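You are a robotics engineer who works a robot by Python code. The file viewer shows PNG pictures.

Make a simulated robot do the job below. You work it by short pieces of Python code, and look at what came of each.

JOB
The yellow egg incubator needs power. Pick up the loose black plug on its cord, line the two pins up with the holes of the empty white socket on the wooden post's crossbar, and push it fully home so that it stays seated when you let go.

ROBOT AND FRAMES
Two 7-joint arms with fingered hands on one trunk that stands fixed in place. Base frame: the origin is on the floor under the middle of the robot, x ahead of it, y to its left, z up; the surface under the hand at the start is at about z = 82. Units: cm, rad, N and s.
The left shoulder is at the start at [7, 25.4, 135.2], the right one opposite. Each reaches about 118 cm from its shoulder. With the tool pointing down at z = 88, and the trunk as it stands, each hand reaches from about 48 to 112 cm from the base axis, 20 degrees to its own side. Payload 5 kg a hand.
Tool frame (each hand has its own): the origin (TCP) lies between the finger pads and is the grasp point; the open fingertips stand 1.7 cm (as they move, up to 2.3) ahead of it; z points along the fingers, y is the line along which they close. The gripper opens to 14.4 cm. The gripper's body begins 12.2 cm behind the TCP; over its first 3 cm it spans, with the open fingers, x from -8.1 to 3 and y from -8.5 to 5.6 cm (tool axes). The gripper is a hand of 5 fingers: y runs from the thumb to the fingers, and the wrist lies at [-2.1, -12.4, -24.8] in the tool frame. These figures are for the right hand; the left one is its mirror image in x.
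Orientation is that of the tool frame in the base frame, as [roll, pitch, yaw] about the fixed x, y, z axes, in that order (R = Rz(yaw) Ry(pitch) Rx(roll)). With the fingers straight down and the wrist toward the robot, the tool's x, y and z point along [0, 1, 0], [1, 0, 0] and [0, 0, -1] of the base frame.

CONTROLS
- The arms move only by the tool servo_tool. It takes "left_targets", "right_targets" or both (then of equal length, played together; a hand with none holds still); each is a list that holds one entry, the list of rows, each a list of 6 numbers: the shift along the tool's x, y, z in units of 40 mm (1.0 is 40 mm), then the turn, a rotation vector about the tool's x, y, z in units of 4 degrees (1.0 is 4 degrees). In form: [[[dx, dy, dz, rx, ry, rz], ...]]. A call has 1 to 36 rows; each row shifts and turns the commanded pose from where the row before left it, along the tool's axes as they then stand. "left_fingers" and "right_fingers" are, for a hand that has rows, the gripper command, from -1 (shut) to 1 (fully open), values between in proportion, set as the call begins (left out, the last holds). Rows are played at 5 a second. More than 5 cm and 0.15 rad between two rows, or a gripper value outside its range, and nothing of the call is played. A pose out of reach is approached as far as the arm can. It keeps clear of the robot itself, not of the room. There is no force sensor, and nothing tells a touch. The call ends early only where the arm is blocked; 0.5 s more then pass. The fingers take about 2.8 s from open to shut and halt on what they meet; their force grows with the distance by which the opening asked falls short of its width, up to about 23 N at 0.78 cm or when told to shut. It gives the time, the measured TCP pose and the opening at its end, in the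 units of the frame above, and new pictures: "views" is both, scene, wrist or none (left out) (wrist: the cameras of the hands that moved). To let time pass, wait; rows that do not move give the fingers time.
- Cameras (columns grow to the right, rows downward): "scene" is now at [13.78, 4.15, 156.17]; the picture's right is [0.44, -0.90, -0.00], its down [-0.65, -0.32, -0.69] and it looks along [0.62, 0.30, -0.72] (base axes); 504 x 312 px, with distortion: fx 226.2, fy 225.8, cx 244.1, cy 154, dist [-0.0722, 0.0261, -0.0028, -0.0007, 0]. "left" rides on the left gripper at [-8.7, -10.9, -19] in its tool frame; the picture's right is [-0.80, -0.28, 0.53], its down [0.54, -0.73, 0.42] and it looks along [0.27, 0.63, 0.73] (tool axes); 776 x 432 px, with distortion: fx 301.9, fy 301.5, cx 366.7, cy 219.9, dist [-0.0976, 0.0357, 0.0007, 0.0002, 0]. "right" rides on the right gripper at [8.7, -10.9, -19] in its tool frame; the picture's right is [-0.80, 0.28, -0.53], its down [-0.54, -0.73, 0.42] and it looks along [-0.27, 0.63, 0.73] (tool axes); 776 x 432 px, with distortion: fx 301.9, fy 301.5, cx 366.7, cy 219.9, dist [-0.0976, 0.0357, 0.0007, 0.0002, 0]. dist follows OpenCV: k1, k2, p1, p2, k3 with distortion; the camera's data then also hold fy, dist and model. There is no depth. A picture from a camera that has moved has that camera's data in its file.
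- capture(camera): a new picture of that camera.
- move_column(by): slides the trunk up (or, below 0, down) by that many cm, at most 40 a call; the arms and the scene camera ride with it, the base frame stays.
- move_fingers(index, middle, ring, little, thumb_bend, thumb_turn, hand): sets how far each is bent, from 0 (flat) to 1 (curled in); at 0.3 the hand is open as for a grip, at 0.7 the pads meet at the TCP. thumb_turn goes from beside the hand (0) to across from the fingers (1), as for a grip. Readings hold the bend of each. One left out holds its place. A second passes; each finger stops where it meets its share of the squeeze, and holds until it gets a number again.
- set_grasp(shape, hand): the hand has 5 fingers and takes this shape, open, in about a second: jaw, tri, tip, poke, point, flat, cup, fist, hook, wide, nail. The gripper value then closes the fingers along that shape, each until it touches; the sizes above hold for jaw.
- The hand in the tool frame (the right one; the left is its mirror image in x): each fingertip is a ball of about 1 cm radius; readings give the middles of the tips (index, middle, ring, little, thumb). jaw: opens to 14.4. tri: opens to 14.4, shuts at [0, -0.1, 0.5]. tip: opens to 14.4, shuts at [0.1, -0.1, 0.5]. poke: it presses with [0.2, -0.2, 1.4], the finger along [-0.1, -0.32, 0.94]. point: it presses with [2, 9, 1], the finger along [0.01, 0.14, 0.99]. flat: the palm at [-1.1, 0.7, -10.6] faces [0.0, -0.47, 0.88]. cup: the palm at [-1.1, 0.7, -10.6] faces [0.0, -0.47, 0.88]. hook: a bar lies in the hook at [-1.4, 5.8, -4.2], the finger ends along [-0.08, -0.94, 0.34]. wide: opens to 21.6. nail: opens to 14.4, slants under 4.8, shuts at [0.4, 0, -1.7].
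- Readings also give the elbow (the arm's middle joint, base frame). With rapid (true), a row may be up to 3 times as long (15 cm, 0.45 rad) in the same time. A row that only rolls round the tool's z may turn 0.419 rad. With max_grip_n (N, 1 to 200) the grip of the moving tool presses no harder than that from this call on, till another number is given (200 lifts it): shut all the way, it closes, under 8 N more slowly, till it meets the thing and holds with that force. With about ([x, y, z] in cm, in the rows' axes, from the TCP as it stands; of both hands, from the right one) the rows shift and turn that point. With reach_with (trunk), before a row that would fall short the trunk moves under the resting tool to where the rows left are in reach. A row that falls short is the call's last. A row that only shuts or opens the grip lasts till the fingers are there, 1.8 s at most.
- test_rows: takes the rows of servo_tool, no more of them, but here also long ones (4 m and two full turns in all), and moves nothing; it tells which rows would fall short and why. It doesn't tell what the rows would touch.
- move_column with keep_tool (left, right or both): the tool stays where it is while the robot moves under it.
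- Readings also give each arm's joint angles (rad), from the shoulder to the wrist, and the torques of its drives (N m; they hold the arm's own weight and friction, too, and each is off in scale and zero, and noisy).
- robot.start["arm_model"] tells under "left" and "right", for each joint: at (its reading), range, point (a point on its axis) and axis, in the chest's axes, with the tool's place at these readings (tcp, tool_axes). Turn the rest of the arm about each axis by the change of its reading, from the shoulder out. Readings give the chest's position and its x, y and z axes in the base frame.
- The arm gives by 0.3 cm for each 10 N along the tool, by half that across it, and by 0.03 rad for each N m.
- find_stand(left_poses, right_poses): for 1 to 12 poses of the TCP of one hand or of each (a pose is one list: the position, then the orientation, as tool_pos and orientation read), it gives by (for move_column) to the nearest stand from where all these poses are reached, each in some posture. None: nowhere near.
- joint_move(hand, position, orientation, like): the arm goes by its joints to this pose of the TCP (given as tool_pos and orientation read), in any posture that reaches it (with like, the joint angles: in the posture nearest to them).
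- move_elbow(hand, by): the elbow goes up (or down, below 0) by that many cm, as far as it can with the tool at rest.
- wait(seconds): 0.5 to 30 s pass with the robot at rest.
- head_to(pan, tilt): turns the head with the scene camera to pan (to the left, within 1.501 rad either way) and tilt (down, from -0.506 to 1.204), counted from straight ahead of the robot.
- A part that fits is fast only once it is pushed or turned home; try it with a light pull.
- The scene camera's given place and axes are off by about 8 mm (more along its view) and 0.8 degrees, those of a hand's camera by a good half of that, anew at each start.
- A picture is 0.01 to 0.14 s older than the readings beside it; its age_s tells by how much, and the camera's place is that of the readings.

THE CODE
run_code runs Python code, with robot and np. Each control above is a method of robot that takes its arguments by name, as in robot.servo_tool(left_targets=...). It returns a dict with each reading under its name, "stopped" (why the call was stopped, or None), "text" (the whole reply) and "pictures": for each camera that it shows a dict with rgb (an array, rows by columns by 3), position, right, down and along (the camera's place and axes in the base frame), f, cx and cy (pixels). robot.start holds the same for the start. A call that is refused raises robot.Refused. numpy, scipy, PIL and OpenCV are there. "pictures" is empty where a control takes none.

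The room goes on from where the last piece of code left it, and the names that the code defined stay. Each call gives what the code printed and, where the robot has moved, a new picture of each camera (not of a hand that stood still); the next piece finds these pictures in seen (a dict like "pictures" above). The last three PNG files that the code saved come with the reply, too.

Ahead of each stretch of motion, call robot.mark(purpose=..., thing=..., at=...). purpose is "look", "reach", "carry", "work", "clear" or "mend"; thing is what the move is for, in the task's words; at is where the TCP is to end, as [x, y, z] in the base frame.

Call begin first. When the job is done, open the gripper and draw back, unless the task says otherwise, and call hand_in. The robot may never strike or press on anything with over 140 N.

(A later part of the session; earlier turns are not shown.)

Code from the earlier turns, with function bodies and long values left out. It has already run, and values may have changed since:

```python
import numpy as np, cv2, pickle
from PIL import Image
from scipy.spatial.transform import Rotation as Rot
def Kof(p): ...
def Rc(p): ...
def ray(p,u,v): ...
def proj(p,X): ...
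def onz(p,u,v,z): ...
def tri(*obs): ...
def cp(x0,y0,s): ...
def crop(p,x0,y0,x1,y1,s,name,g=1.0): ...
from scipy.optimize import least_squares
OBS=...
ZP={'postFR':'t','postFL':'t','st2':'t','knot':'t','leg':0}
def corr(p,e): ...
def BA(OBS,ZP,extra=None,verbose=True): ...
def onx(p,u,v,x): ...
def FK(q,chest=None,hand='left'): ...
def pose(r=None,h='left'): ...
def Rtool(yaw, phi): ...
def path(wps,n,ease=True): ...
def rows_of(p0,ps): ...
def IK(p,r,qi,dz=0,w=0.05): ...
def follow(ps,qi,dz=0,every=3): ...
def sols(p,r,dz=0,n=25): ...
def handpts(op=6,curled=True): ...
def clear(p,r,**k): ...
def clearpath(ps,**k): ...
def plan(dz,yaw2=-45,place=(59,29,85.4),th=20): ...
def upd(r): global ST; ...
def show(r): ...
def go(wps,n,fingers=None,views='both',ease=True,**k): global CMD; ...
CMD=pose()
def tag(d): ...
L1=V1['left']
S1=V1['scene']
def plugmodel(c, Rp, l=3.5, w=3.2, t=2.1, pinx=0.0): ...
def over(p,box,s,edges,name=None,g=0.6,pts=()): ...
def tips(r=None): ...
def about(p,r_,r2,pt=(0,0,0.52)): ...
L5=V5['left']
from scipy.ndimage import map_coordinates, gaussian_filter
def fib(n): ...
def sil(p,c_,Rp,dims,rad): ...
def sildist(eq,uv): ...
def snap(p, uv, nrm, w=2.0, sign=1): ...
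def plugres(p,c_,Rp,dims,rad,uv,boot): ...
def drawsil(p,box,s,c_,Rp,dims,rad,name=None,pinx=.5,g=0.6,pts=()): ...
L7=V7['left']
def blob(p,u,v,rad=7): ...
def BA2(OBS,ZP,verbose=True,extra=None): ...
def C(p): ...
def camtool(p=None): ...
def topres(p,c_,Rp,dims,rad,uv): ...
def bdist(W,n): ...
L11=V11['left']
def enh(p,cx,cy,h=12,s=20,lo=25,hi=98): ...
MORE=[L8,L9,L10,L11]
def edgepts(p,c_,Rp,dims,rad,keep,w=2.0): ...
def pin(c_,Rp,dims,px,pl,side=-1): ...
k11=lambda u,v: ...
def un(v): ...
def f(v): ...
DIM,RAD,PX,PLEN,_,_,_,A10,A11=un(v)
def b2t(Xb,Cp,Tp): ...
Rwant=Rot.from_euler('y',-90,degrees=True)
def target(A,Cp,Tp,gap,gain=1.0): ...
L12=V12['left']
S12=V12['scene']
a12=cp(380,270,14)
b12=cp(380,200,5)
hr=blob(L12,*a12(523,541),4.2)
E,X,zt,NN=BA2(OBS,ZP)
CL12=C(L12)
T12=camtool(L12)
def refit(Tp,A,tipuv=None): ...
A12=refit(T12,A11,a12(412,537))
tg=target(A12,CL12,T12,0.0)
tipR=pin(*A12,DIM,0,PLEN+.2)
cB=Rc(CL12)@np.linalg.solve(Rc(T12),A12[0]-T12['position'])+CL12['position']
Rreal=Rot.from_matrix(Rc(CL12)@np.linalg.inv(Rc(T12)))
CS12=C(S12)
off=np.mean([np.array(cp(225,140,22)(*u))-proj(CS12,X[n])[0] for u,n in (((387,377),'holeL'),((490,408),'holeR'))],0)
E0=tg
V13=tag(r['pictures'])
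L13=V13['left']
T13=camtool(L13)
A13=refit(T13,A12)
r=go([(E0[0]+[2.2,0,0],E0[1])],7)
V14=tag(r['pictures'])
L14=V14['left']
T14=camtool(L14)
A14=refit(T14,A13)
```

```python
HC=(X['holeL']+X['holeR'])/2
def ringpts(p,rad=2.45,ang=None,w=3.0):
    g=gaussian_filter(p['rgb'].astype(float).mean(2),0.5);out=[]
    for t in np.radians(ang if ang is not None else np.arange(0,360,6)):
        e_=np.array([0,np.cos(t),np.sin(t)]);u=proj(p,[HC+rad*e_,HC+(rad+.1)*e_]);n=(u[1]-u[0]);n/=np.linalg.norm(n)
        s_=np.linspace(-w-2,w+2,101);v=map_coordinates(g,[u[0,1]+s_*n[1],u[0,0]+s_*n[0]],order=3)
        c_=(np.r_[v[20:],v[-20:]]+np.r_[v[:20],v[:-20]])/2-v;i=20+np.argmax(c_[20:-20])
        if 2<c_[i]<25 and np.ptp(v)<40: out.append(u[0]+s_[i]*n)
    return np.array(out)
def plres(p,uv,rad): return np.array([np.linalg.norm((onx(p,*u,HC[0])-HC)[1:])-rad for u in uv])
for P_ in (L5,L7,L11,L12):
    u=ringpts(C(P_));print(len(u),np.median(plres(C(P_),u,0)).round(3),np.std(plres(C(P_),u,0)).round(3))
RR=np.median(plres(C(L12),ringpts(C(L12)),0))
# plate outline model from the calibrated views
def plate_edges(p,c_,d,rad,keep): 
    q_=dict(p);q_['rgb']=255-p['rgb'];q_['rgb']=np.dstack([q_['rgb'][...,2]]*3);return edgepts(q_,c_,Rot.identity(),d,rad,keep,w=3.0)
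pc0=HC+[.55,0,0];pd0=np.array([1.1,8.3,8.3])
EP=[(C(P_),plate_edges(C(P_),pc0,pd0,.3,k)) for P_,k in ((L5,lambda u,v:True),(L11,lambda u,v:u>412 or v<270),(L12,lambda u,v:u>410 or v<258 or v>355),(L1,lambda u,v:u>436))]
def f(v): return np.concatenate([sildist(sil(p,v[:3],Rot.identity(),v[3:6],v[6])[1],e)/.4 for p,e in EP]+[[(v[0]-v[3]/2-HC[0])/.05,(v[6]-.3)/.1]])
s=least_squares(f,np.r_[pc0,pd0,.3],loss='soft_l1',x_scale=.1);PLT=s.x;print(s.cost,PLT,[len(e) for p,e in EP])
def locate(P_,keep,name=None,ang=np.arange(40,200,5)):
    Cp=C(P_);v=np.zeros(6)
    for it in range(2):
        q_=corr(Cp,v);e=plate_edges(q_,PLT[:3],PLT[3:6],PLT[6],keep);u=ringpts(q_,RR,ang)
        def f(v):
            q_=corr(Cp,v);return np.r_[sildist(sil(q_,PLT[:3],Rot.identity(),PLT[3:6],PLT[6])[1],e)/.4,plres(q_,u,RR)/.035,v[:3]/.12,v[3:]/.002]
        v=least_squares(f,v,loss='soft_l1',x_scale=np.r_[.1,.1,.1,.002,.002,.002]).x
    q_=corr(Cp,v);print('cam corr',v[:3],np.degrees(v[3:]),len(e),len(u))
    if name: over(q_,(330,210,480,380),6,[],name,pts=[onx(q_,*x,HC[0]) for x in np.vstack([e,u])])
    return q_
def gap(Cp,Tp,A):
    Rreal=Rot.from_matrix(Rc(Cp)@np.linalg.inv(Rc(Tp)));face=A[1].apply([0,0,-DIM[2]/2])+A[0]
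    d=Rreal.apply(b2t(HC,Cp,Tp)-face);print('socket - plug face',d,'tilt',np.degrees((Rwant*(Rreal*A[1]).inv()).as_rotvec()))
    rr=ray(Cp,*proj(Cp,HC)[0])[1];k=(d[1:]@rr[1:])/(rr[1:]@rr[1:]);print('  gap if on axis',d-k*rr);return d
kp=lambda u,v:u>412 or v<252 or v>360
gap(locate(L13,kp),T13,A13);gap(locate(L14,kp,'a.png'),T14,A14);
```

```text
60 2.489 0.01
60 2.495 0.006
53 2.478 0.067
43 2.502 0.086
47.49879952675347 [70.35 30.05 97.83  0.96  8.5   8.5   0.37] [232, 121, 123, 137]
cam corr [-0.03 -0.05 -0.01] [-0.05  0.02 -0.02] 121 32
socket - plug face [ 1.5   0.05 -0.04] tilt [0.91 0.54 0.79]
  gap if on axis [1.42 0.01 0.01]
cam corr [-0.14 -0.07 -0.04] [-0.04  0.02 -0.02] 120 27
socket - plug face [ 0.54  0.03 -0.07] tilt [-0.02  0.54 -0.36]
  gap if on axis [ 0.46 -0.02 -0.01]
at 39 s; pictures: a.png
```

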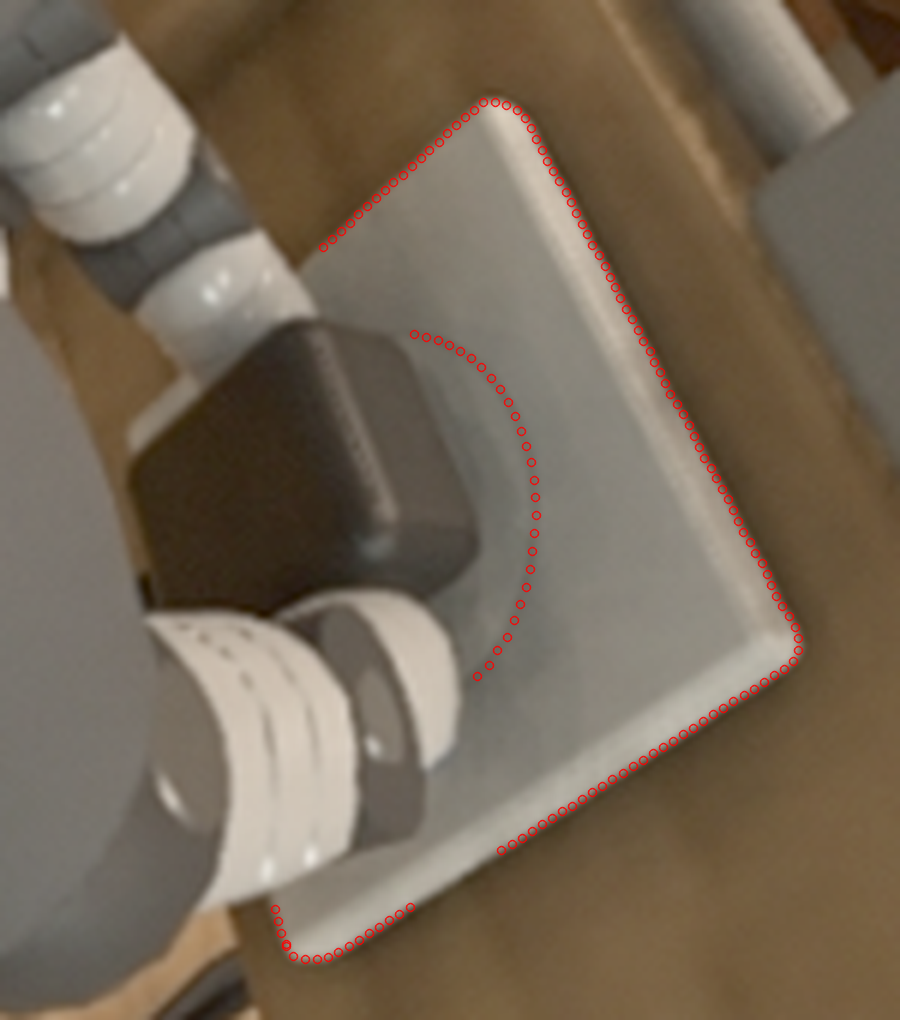

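```python
r=go([(E0[0]+[3.0,0,-0.03],E0[1])],4)
V15=tag(r['pictures']);L15=V15['left']
T15=camtool(L15);A15=refit(T15,A14)
gap(locate(L15,kp),T15,A15)
crop(L15,330,220,480,370,7,'a.png',0.6)
```

```text
err [-1.15 -0.28  0.31] [-0.21  0.21  0.3 ]
stopped None t 40.2
left_tool_pos [67.96, 30.16, 98.43]
left_orientation [3.107, 1.292, 3.113]
left_opening 2.71
left_bend [0.62, 1.0, 1.0, 1.0, 0.61, 1.0]
left_fingertips [[0.04, 2.37, 0.57], [1.22, -0.3, -8.47], [3.6, -0.56, -9.31], [5.21, -0.75, -10.0], [0.16, -2.77, 0.44]]
left_joint angles [0.007, 0.483, -0.618, 1.998, -0.937, -1.429, 2.8]
left_joint torques [38.9, 6.66, 12.77, 10.09, -4.82, 3.98, -0.47]
left_elbow [10.24, 45.37, 100.77]
chest position [0.21, 0.19, 143.2]
plug moved in hand [-0.01 -0.03 -0.02] [-0.19 -0.2   0.04] 58
cam corr [-0.15 -0.05  0.  ] [-0.06  0.03 -0.05] 121 26
socket - plug face [ 0.14  0.06 -0.11] tilt [-0.16  0.42 -0.61]
  gap if on axis [ 0.   -0.01 -0.01]
at 40 s; pictures: scene, left, a.png
```

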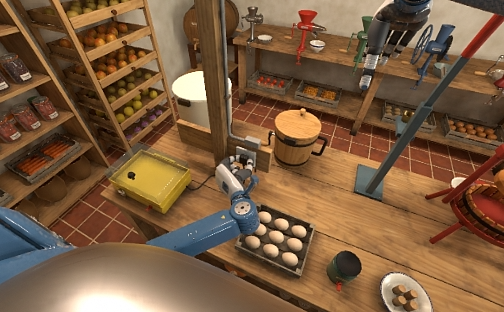

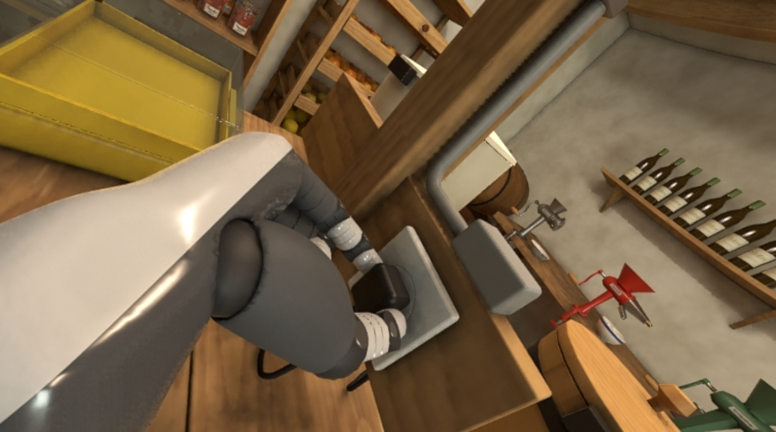

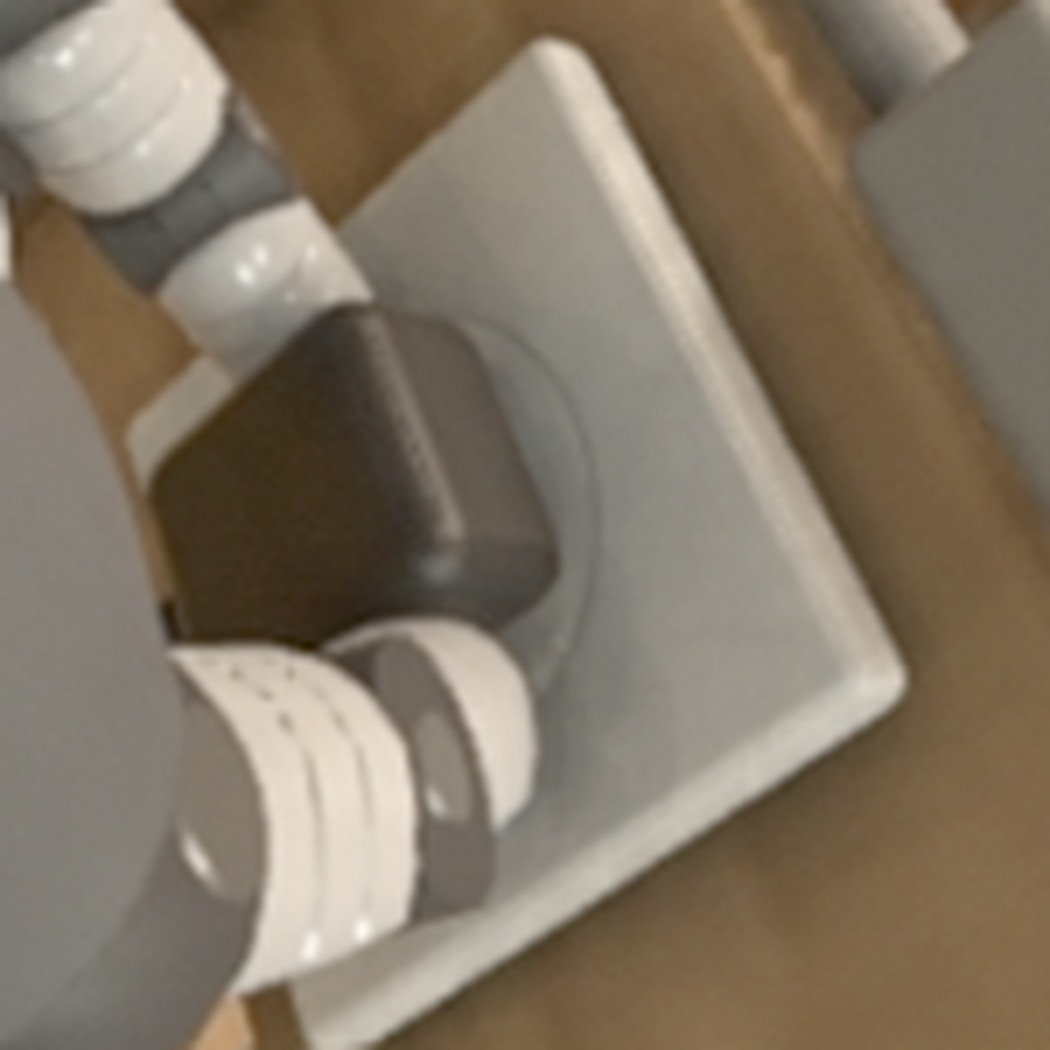

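```python
r=go([(E0[0]+[3.4,0,-0.06],E0[1])],2)
V16=tag(r['pictures']);L16=V16['left']
T16=camtool(L16);A16=refit(T16,A15)
gap(locate(L16,kp),T16,A16)
crop(L16,330,220,480,370,7,'a.png',0.6)
```

```text
err [-1.53 -0.28  0.34] [-0.21  0.21  0.42]
stopped None t 40.8
left_tool_pos [67.98, 30.16, 98.43]
left_orientation [3.107, 1.292, 3.115]
left_opening 2.73
left_bend [0.62, 1.0, 1.0, 1.0, 0.61, 1.0]
left_fingertips [[-0.03, 2.17, 0.62], [1.22, -0.3, -8.47], [3.6, -0.56, -9.31], [5.21, -0.75, -10.0], [0.16, -2.77, 0.44]]
left_joint angles [0.014, 0.487, -0.623, 1.995, -0.934, -1.436, 2.803]
left_joint torques [43.8, 6.42, 14.64, 9.26, -4.54, 5.09, -0.59]
left_elbow [10.23, 45.27, 101.0]
chest position [0.12, 0.14, 143.19]
plug moved in hand [-0.   -0.02 -0.02] [-0.27  0.01 -0.25] 59
cam corr [-0.06 -0.09  0.11] [-0.07  0.06  0.03] 120 26
socket - plug face [ 0.14  0.07 -0.11] tilt [-0.38  0.4  -0.55]
  gap if on axis [-0.   -0.01 -0.01]
at 41 s; pictures: scene, a.png
```

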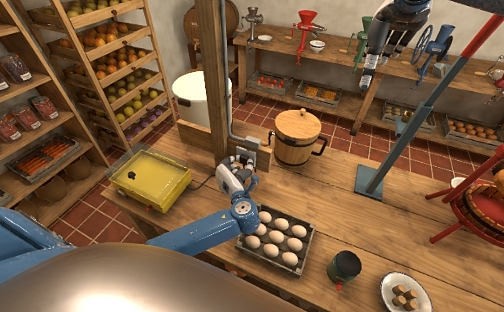

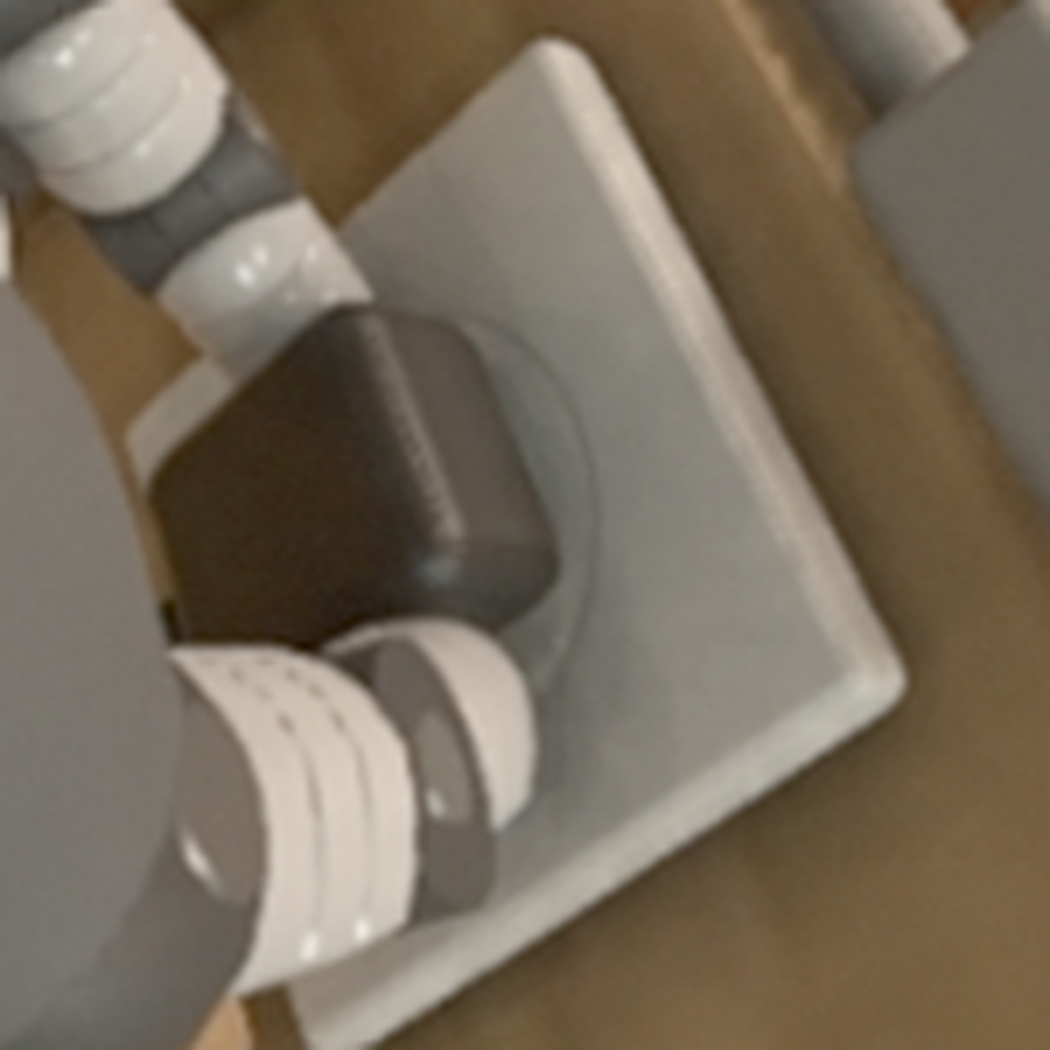

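```python
r=go([(E0[0]+[1.68,0,0.02],E0[1])],4)
V17=tag(r['pictures']);L17=V17['left']
T17=camtool(L17);A17=refit(T17,A16)
gap(locate(L17,kp),T17,A17);
```

```text
err [ 0.17 -0.22  0.15] [-0.08  0.2  -0.23]
stopped None t 42.0
left_tool_pos [67.96, 30.22, 98.32]
left_orientation [3.099, 1.292, 3.096]
left_opening 2.63
left_bend [0.62, 1.0, 1.0, 1.0, 0.61, 1.0]
left_fingertips [[-0.03, 2.17, 0.62], [1.22, -0.3, -8.47], [3.6, -0.56, -9.31], [5.21, -0.75, -10.0], [0.04, -2.75, 0.46]]
left_joint angles [-0.003, 0.494, -0.618, 2.012, -0.942, -1.428, 2.803]
left_joint torques [20.46, 7.12, 8.37, 11.24, -4.57, -0.11, -0.33]
left_elbow [9.99, 45.59, 100.92]
chest position [0.67, 0.1, 143.18]
plug moved in hand [-0.07 -0.02  0.06] [ 0.28 -0.47  0.23] 61
cam corr [-0.06 -0.06 -0.04] [-0.03  0.03 -0.03] 121 25
socket - plug face [ 0.17  0.1  -0.15] tilt [-0.27  1.   -0.24]
  gap if on axis [-0.02 -0.01 -0.01]
at 42 s; pictures: scene, right
```

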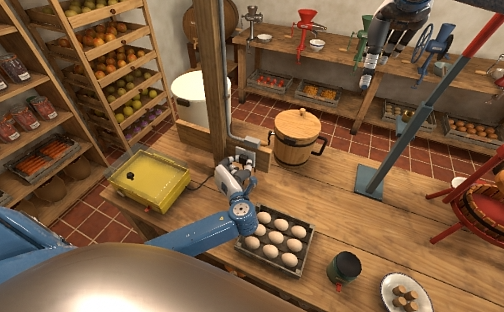

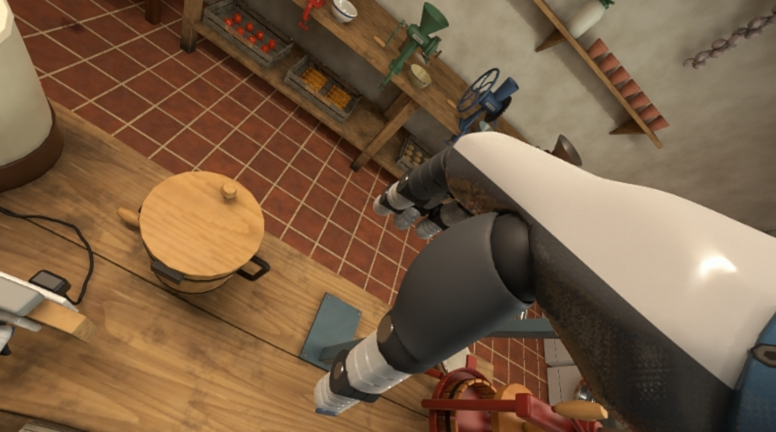

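```python
END=np.array([57.5,29.5,104.])
robot.mark(purpose='clear',thing='black plug seated in the socket',at=END.tolist())
wps=[(CMD[0]+[-4,0,1.1],CMD[1]),(END,Rtool(0,68))]
ps=path([CMD]+wps,8);print(clearpath(ps,op=7));t=robot.test_rows(left_targets=[rows_of(CMD,ps)])['text'];print(t)
if 'every row' in t:
    r=upd(robot.servo_tool(left_targets=[[[0]*6]],left_fingers=-0.2,views='none'));print(r['left_opening'])
    r=go(wps,8,fingers=0.3)
```

```text
{'post': (3.0, 0), 'pipe': (4.1, 0), 'bar': (2.1, 0), 'plate': (1.1, 0), 'jbox': (5.2, 0), 'crate': (8.9, 0), 'eggs': (10.0, 0), 'inc': (12.7, 0), 'table': (10.6, 0), 'churn': (13.8, 0)}
every row is in reach
left fingertips at the last pose, as now bent (base frame): [[58.1, 31.5, 103.9], [49.3, 29.0, 106.2], [47.5, 28.7, 104.3], [46.3, 28.5, 102.9], [57.9, 26.5, 104.0]]
5.88
err [-0.05 -0.08  0.1 ] [-0.1  -0.01 -0.21]
stopped None t 45.7
left_tool_pos [57.45, 29.42, 104.1]
left_orientation [-3.137, 1.187, -3.141]
left_opening 9.11
left_bend [0.44, 0.93, 0.95, 0.96, 0.45, 0.99]
left_fingertips [[0.02, 5.57, 0.53], [1.29, -0.48, -6.7], [3.57, -0.99, -7.83], [5.08, -1.08, -8.9], [0.03, -5.79, 0.45]]
left_joint angles [-0.134, 0.55, -0.623, 2.339, -0.906, -1.621, 2.611]
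left_joint torques [14.68, 6.76, 6.95, 11.78, -4.74, 0.93, -0.24]
left_elbow [4.07, 47.98, 102.74]
chest position [0.72, 0.18, 143.25]
at 46 s; pictures: scene, left
```

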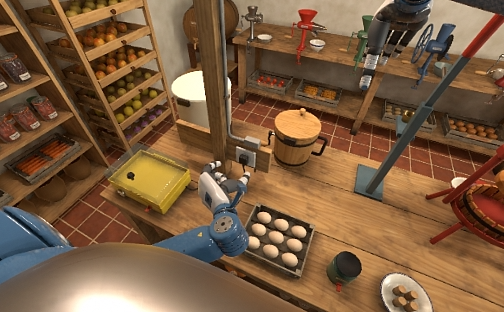

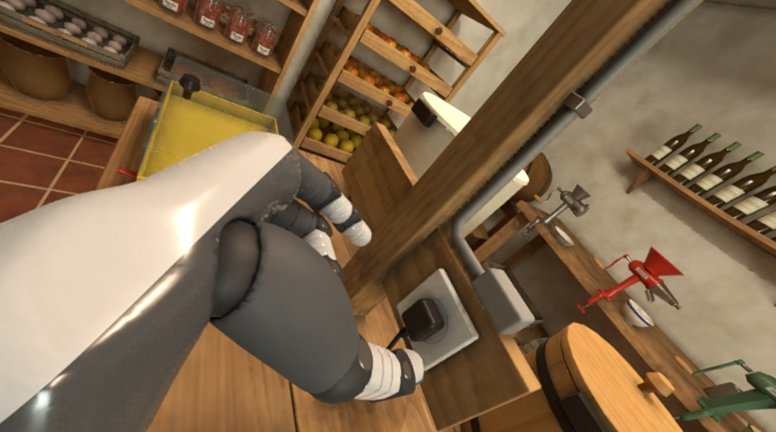

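```python
V18=tag(seen);L18=V18['left'];S18=V18['scene']
C18=locate(L18,lambda u,v:not(u<428 and v>325))
cH=HC-[DIM[2]/2,0,0]
e=edgepts(C18,cH,Rwant,DIM,RAD,lambda u,v:True)
s=least_squares(lambda v:np.r_[np.array(plugres(C18,cH-[v[0],0,0],Rot.from_rotvec(v[1:])*Rwant,DIM,RAD,e,None))/.4,v[1:]/.03],np.zeros(4),loss='soft_l1',x_scale=.05)
print('gap',s.x[0],'tilt',np.degrees(s.x[1:]),len(e))
drawsil(C18,(380,255,490,375),8,cH,Rwant,DIM,RAD,'a.png',pinx=0);
Image.fromarray(np.vstack([S1['rgb'],S18['rgb']])).resize((1008,1248),Image.LANCZOS).save('b.png')
Rn=robot.capture(camera='right')['pictures']['right'];crop(Rn,0,230,140,380,6,'c.png',0.7)
```

```text
cam corr [ 0.05 -0.1  -0.04] [ 0.08  0.1  -0.06] 109 17
gap -0.025056894742375206 tilt [-0.74  1.29 -0.48] 63
at 46 s; pictures: a.png, b.png, c.png
```

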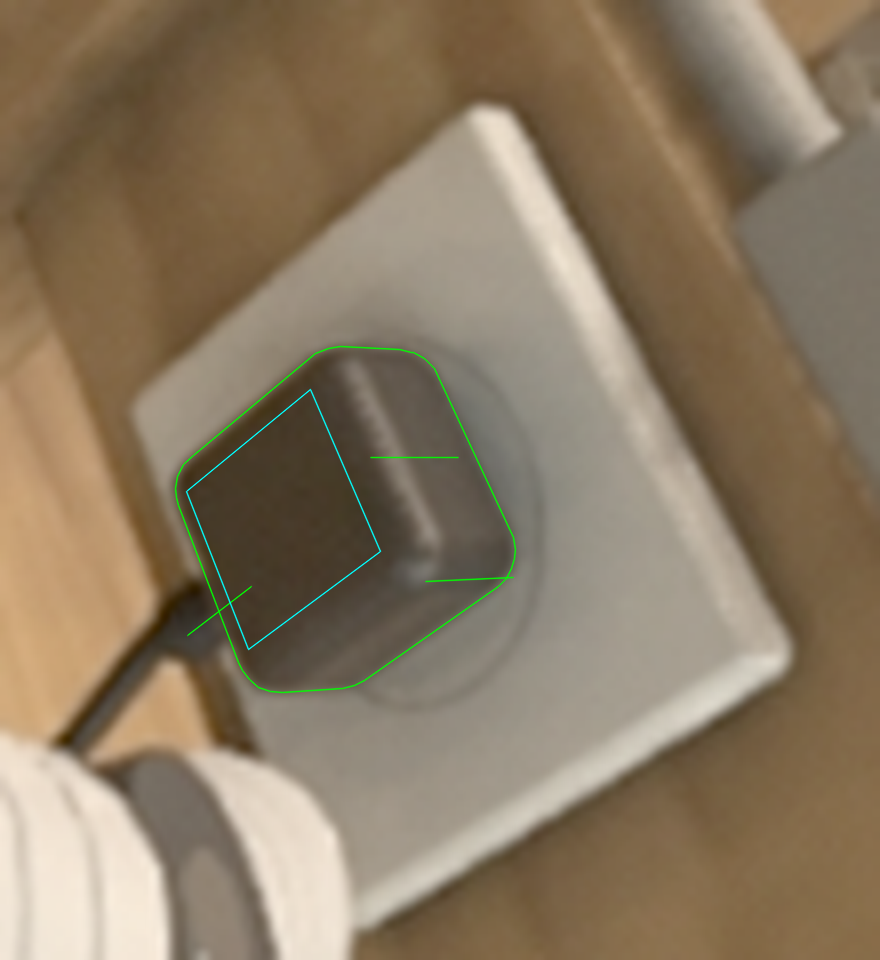

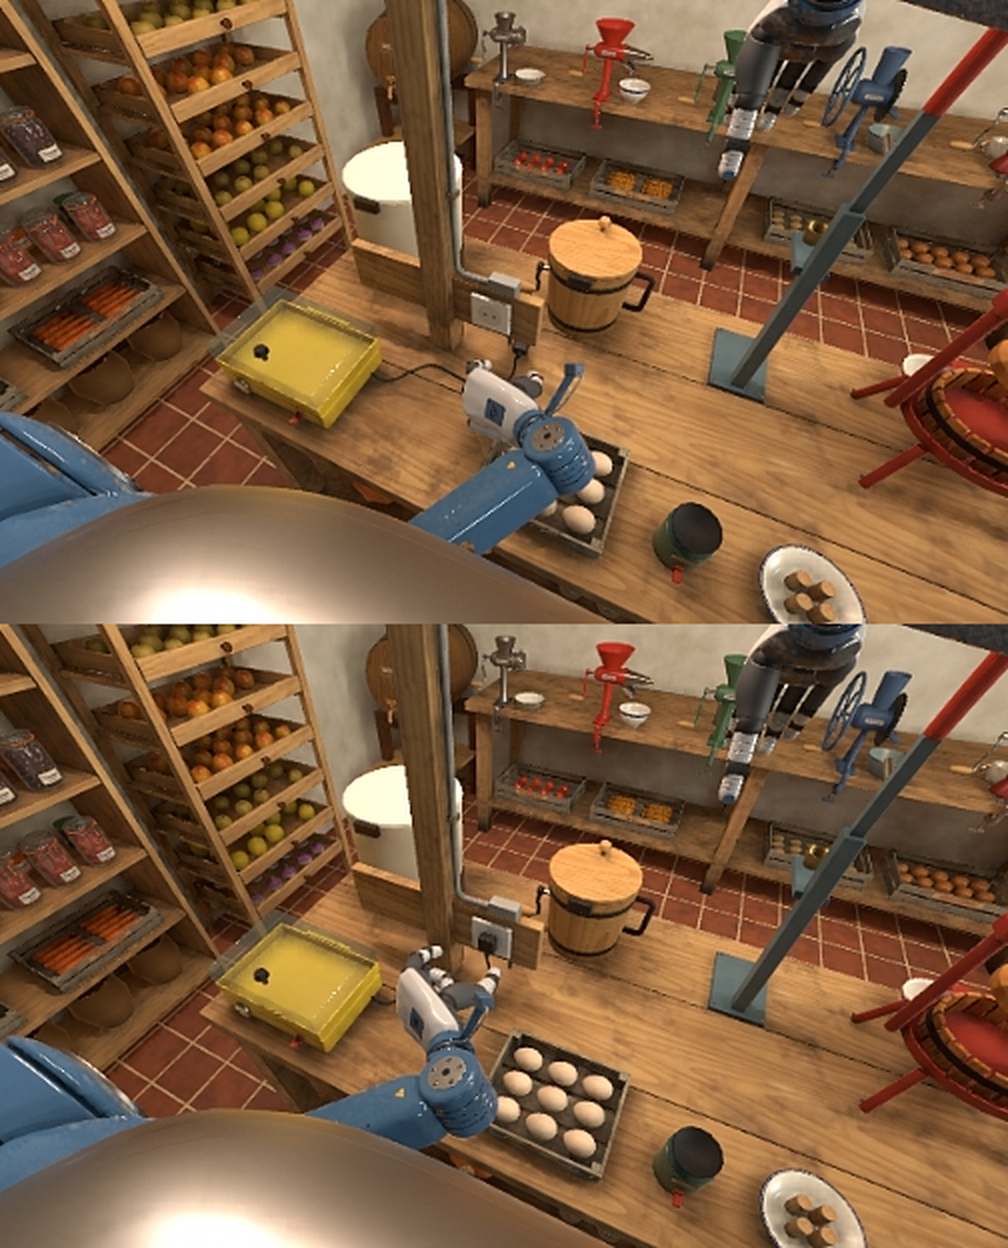

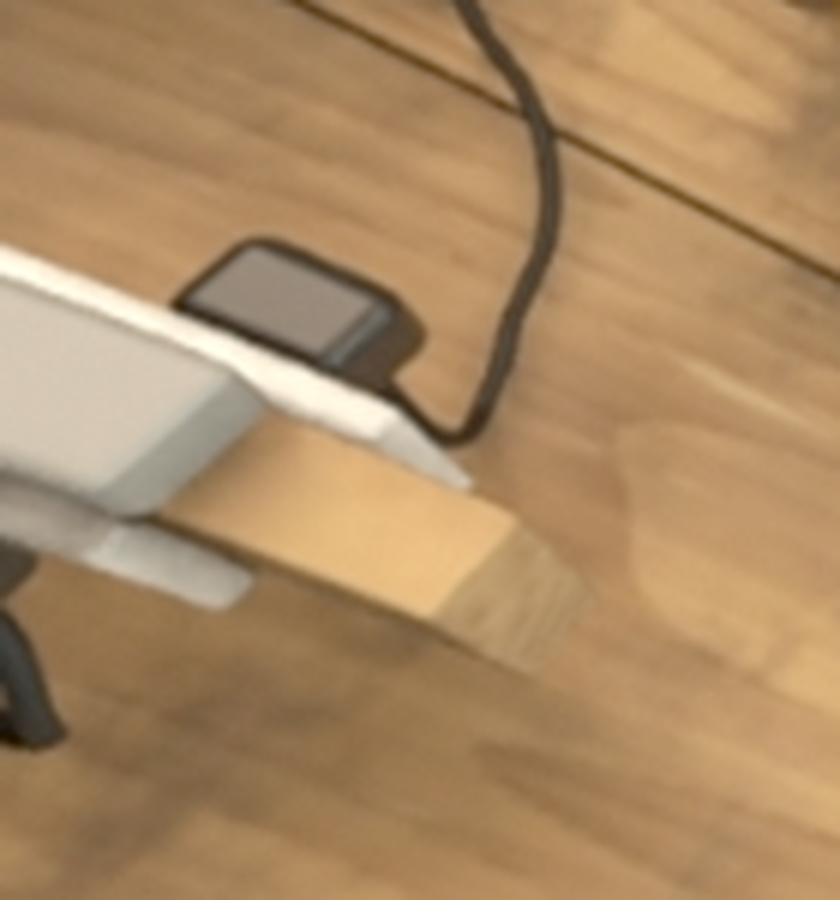

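Request:
hand_in()

```text
Handed in.
```

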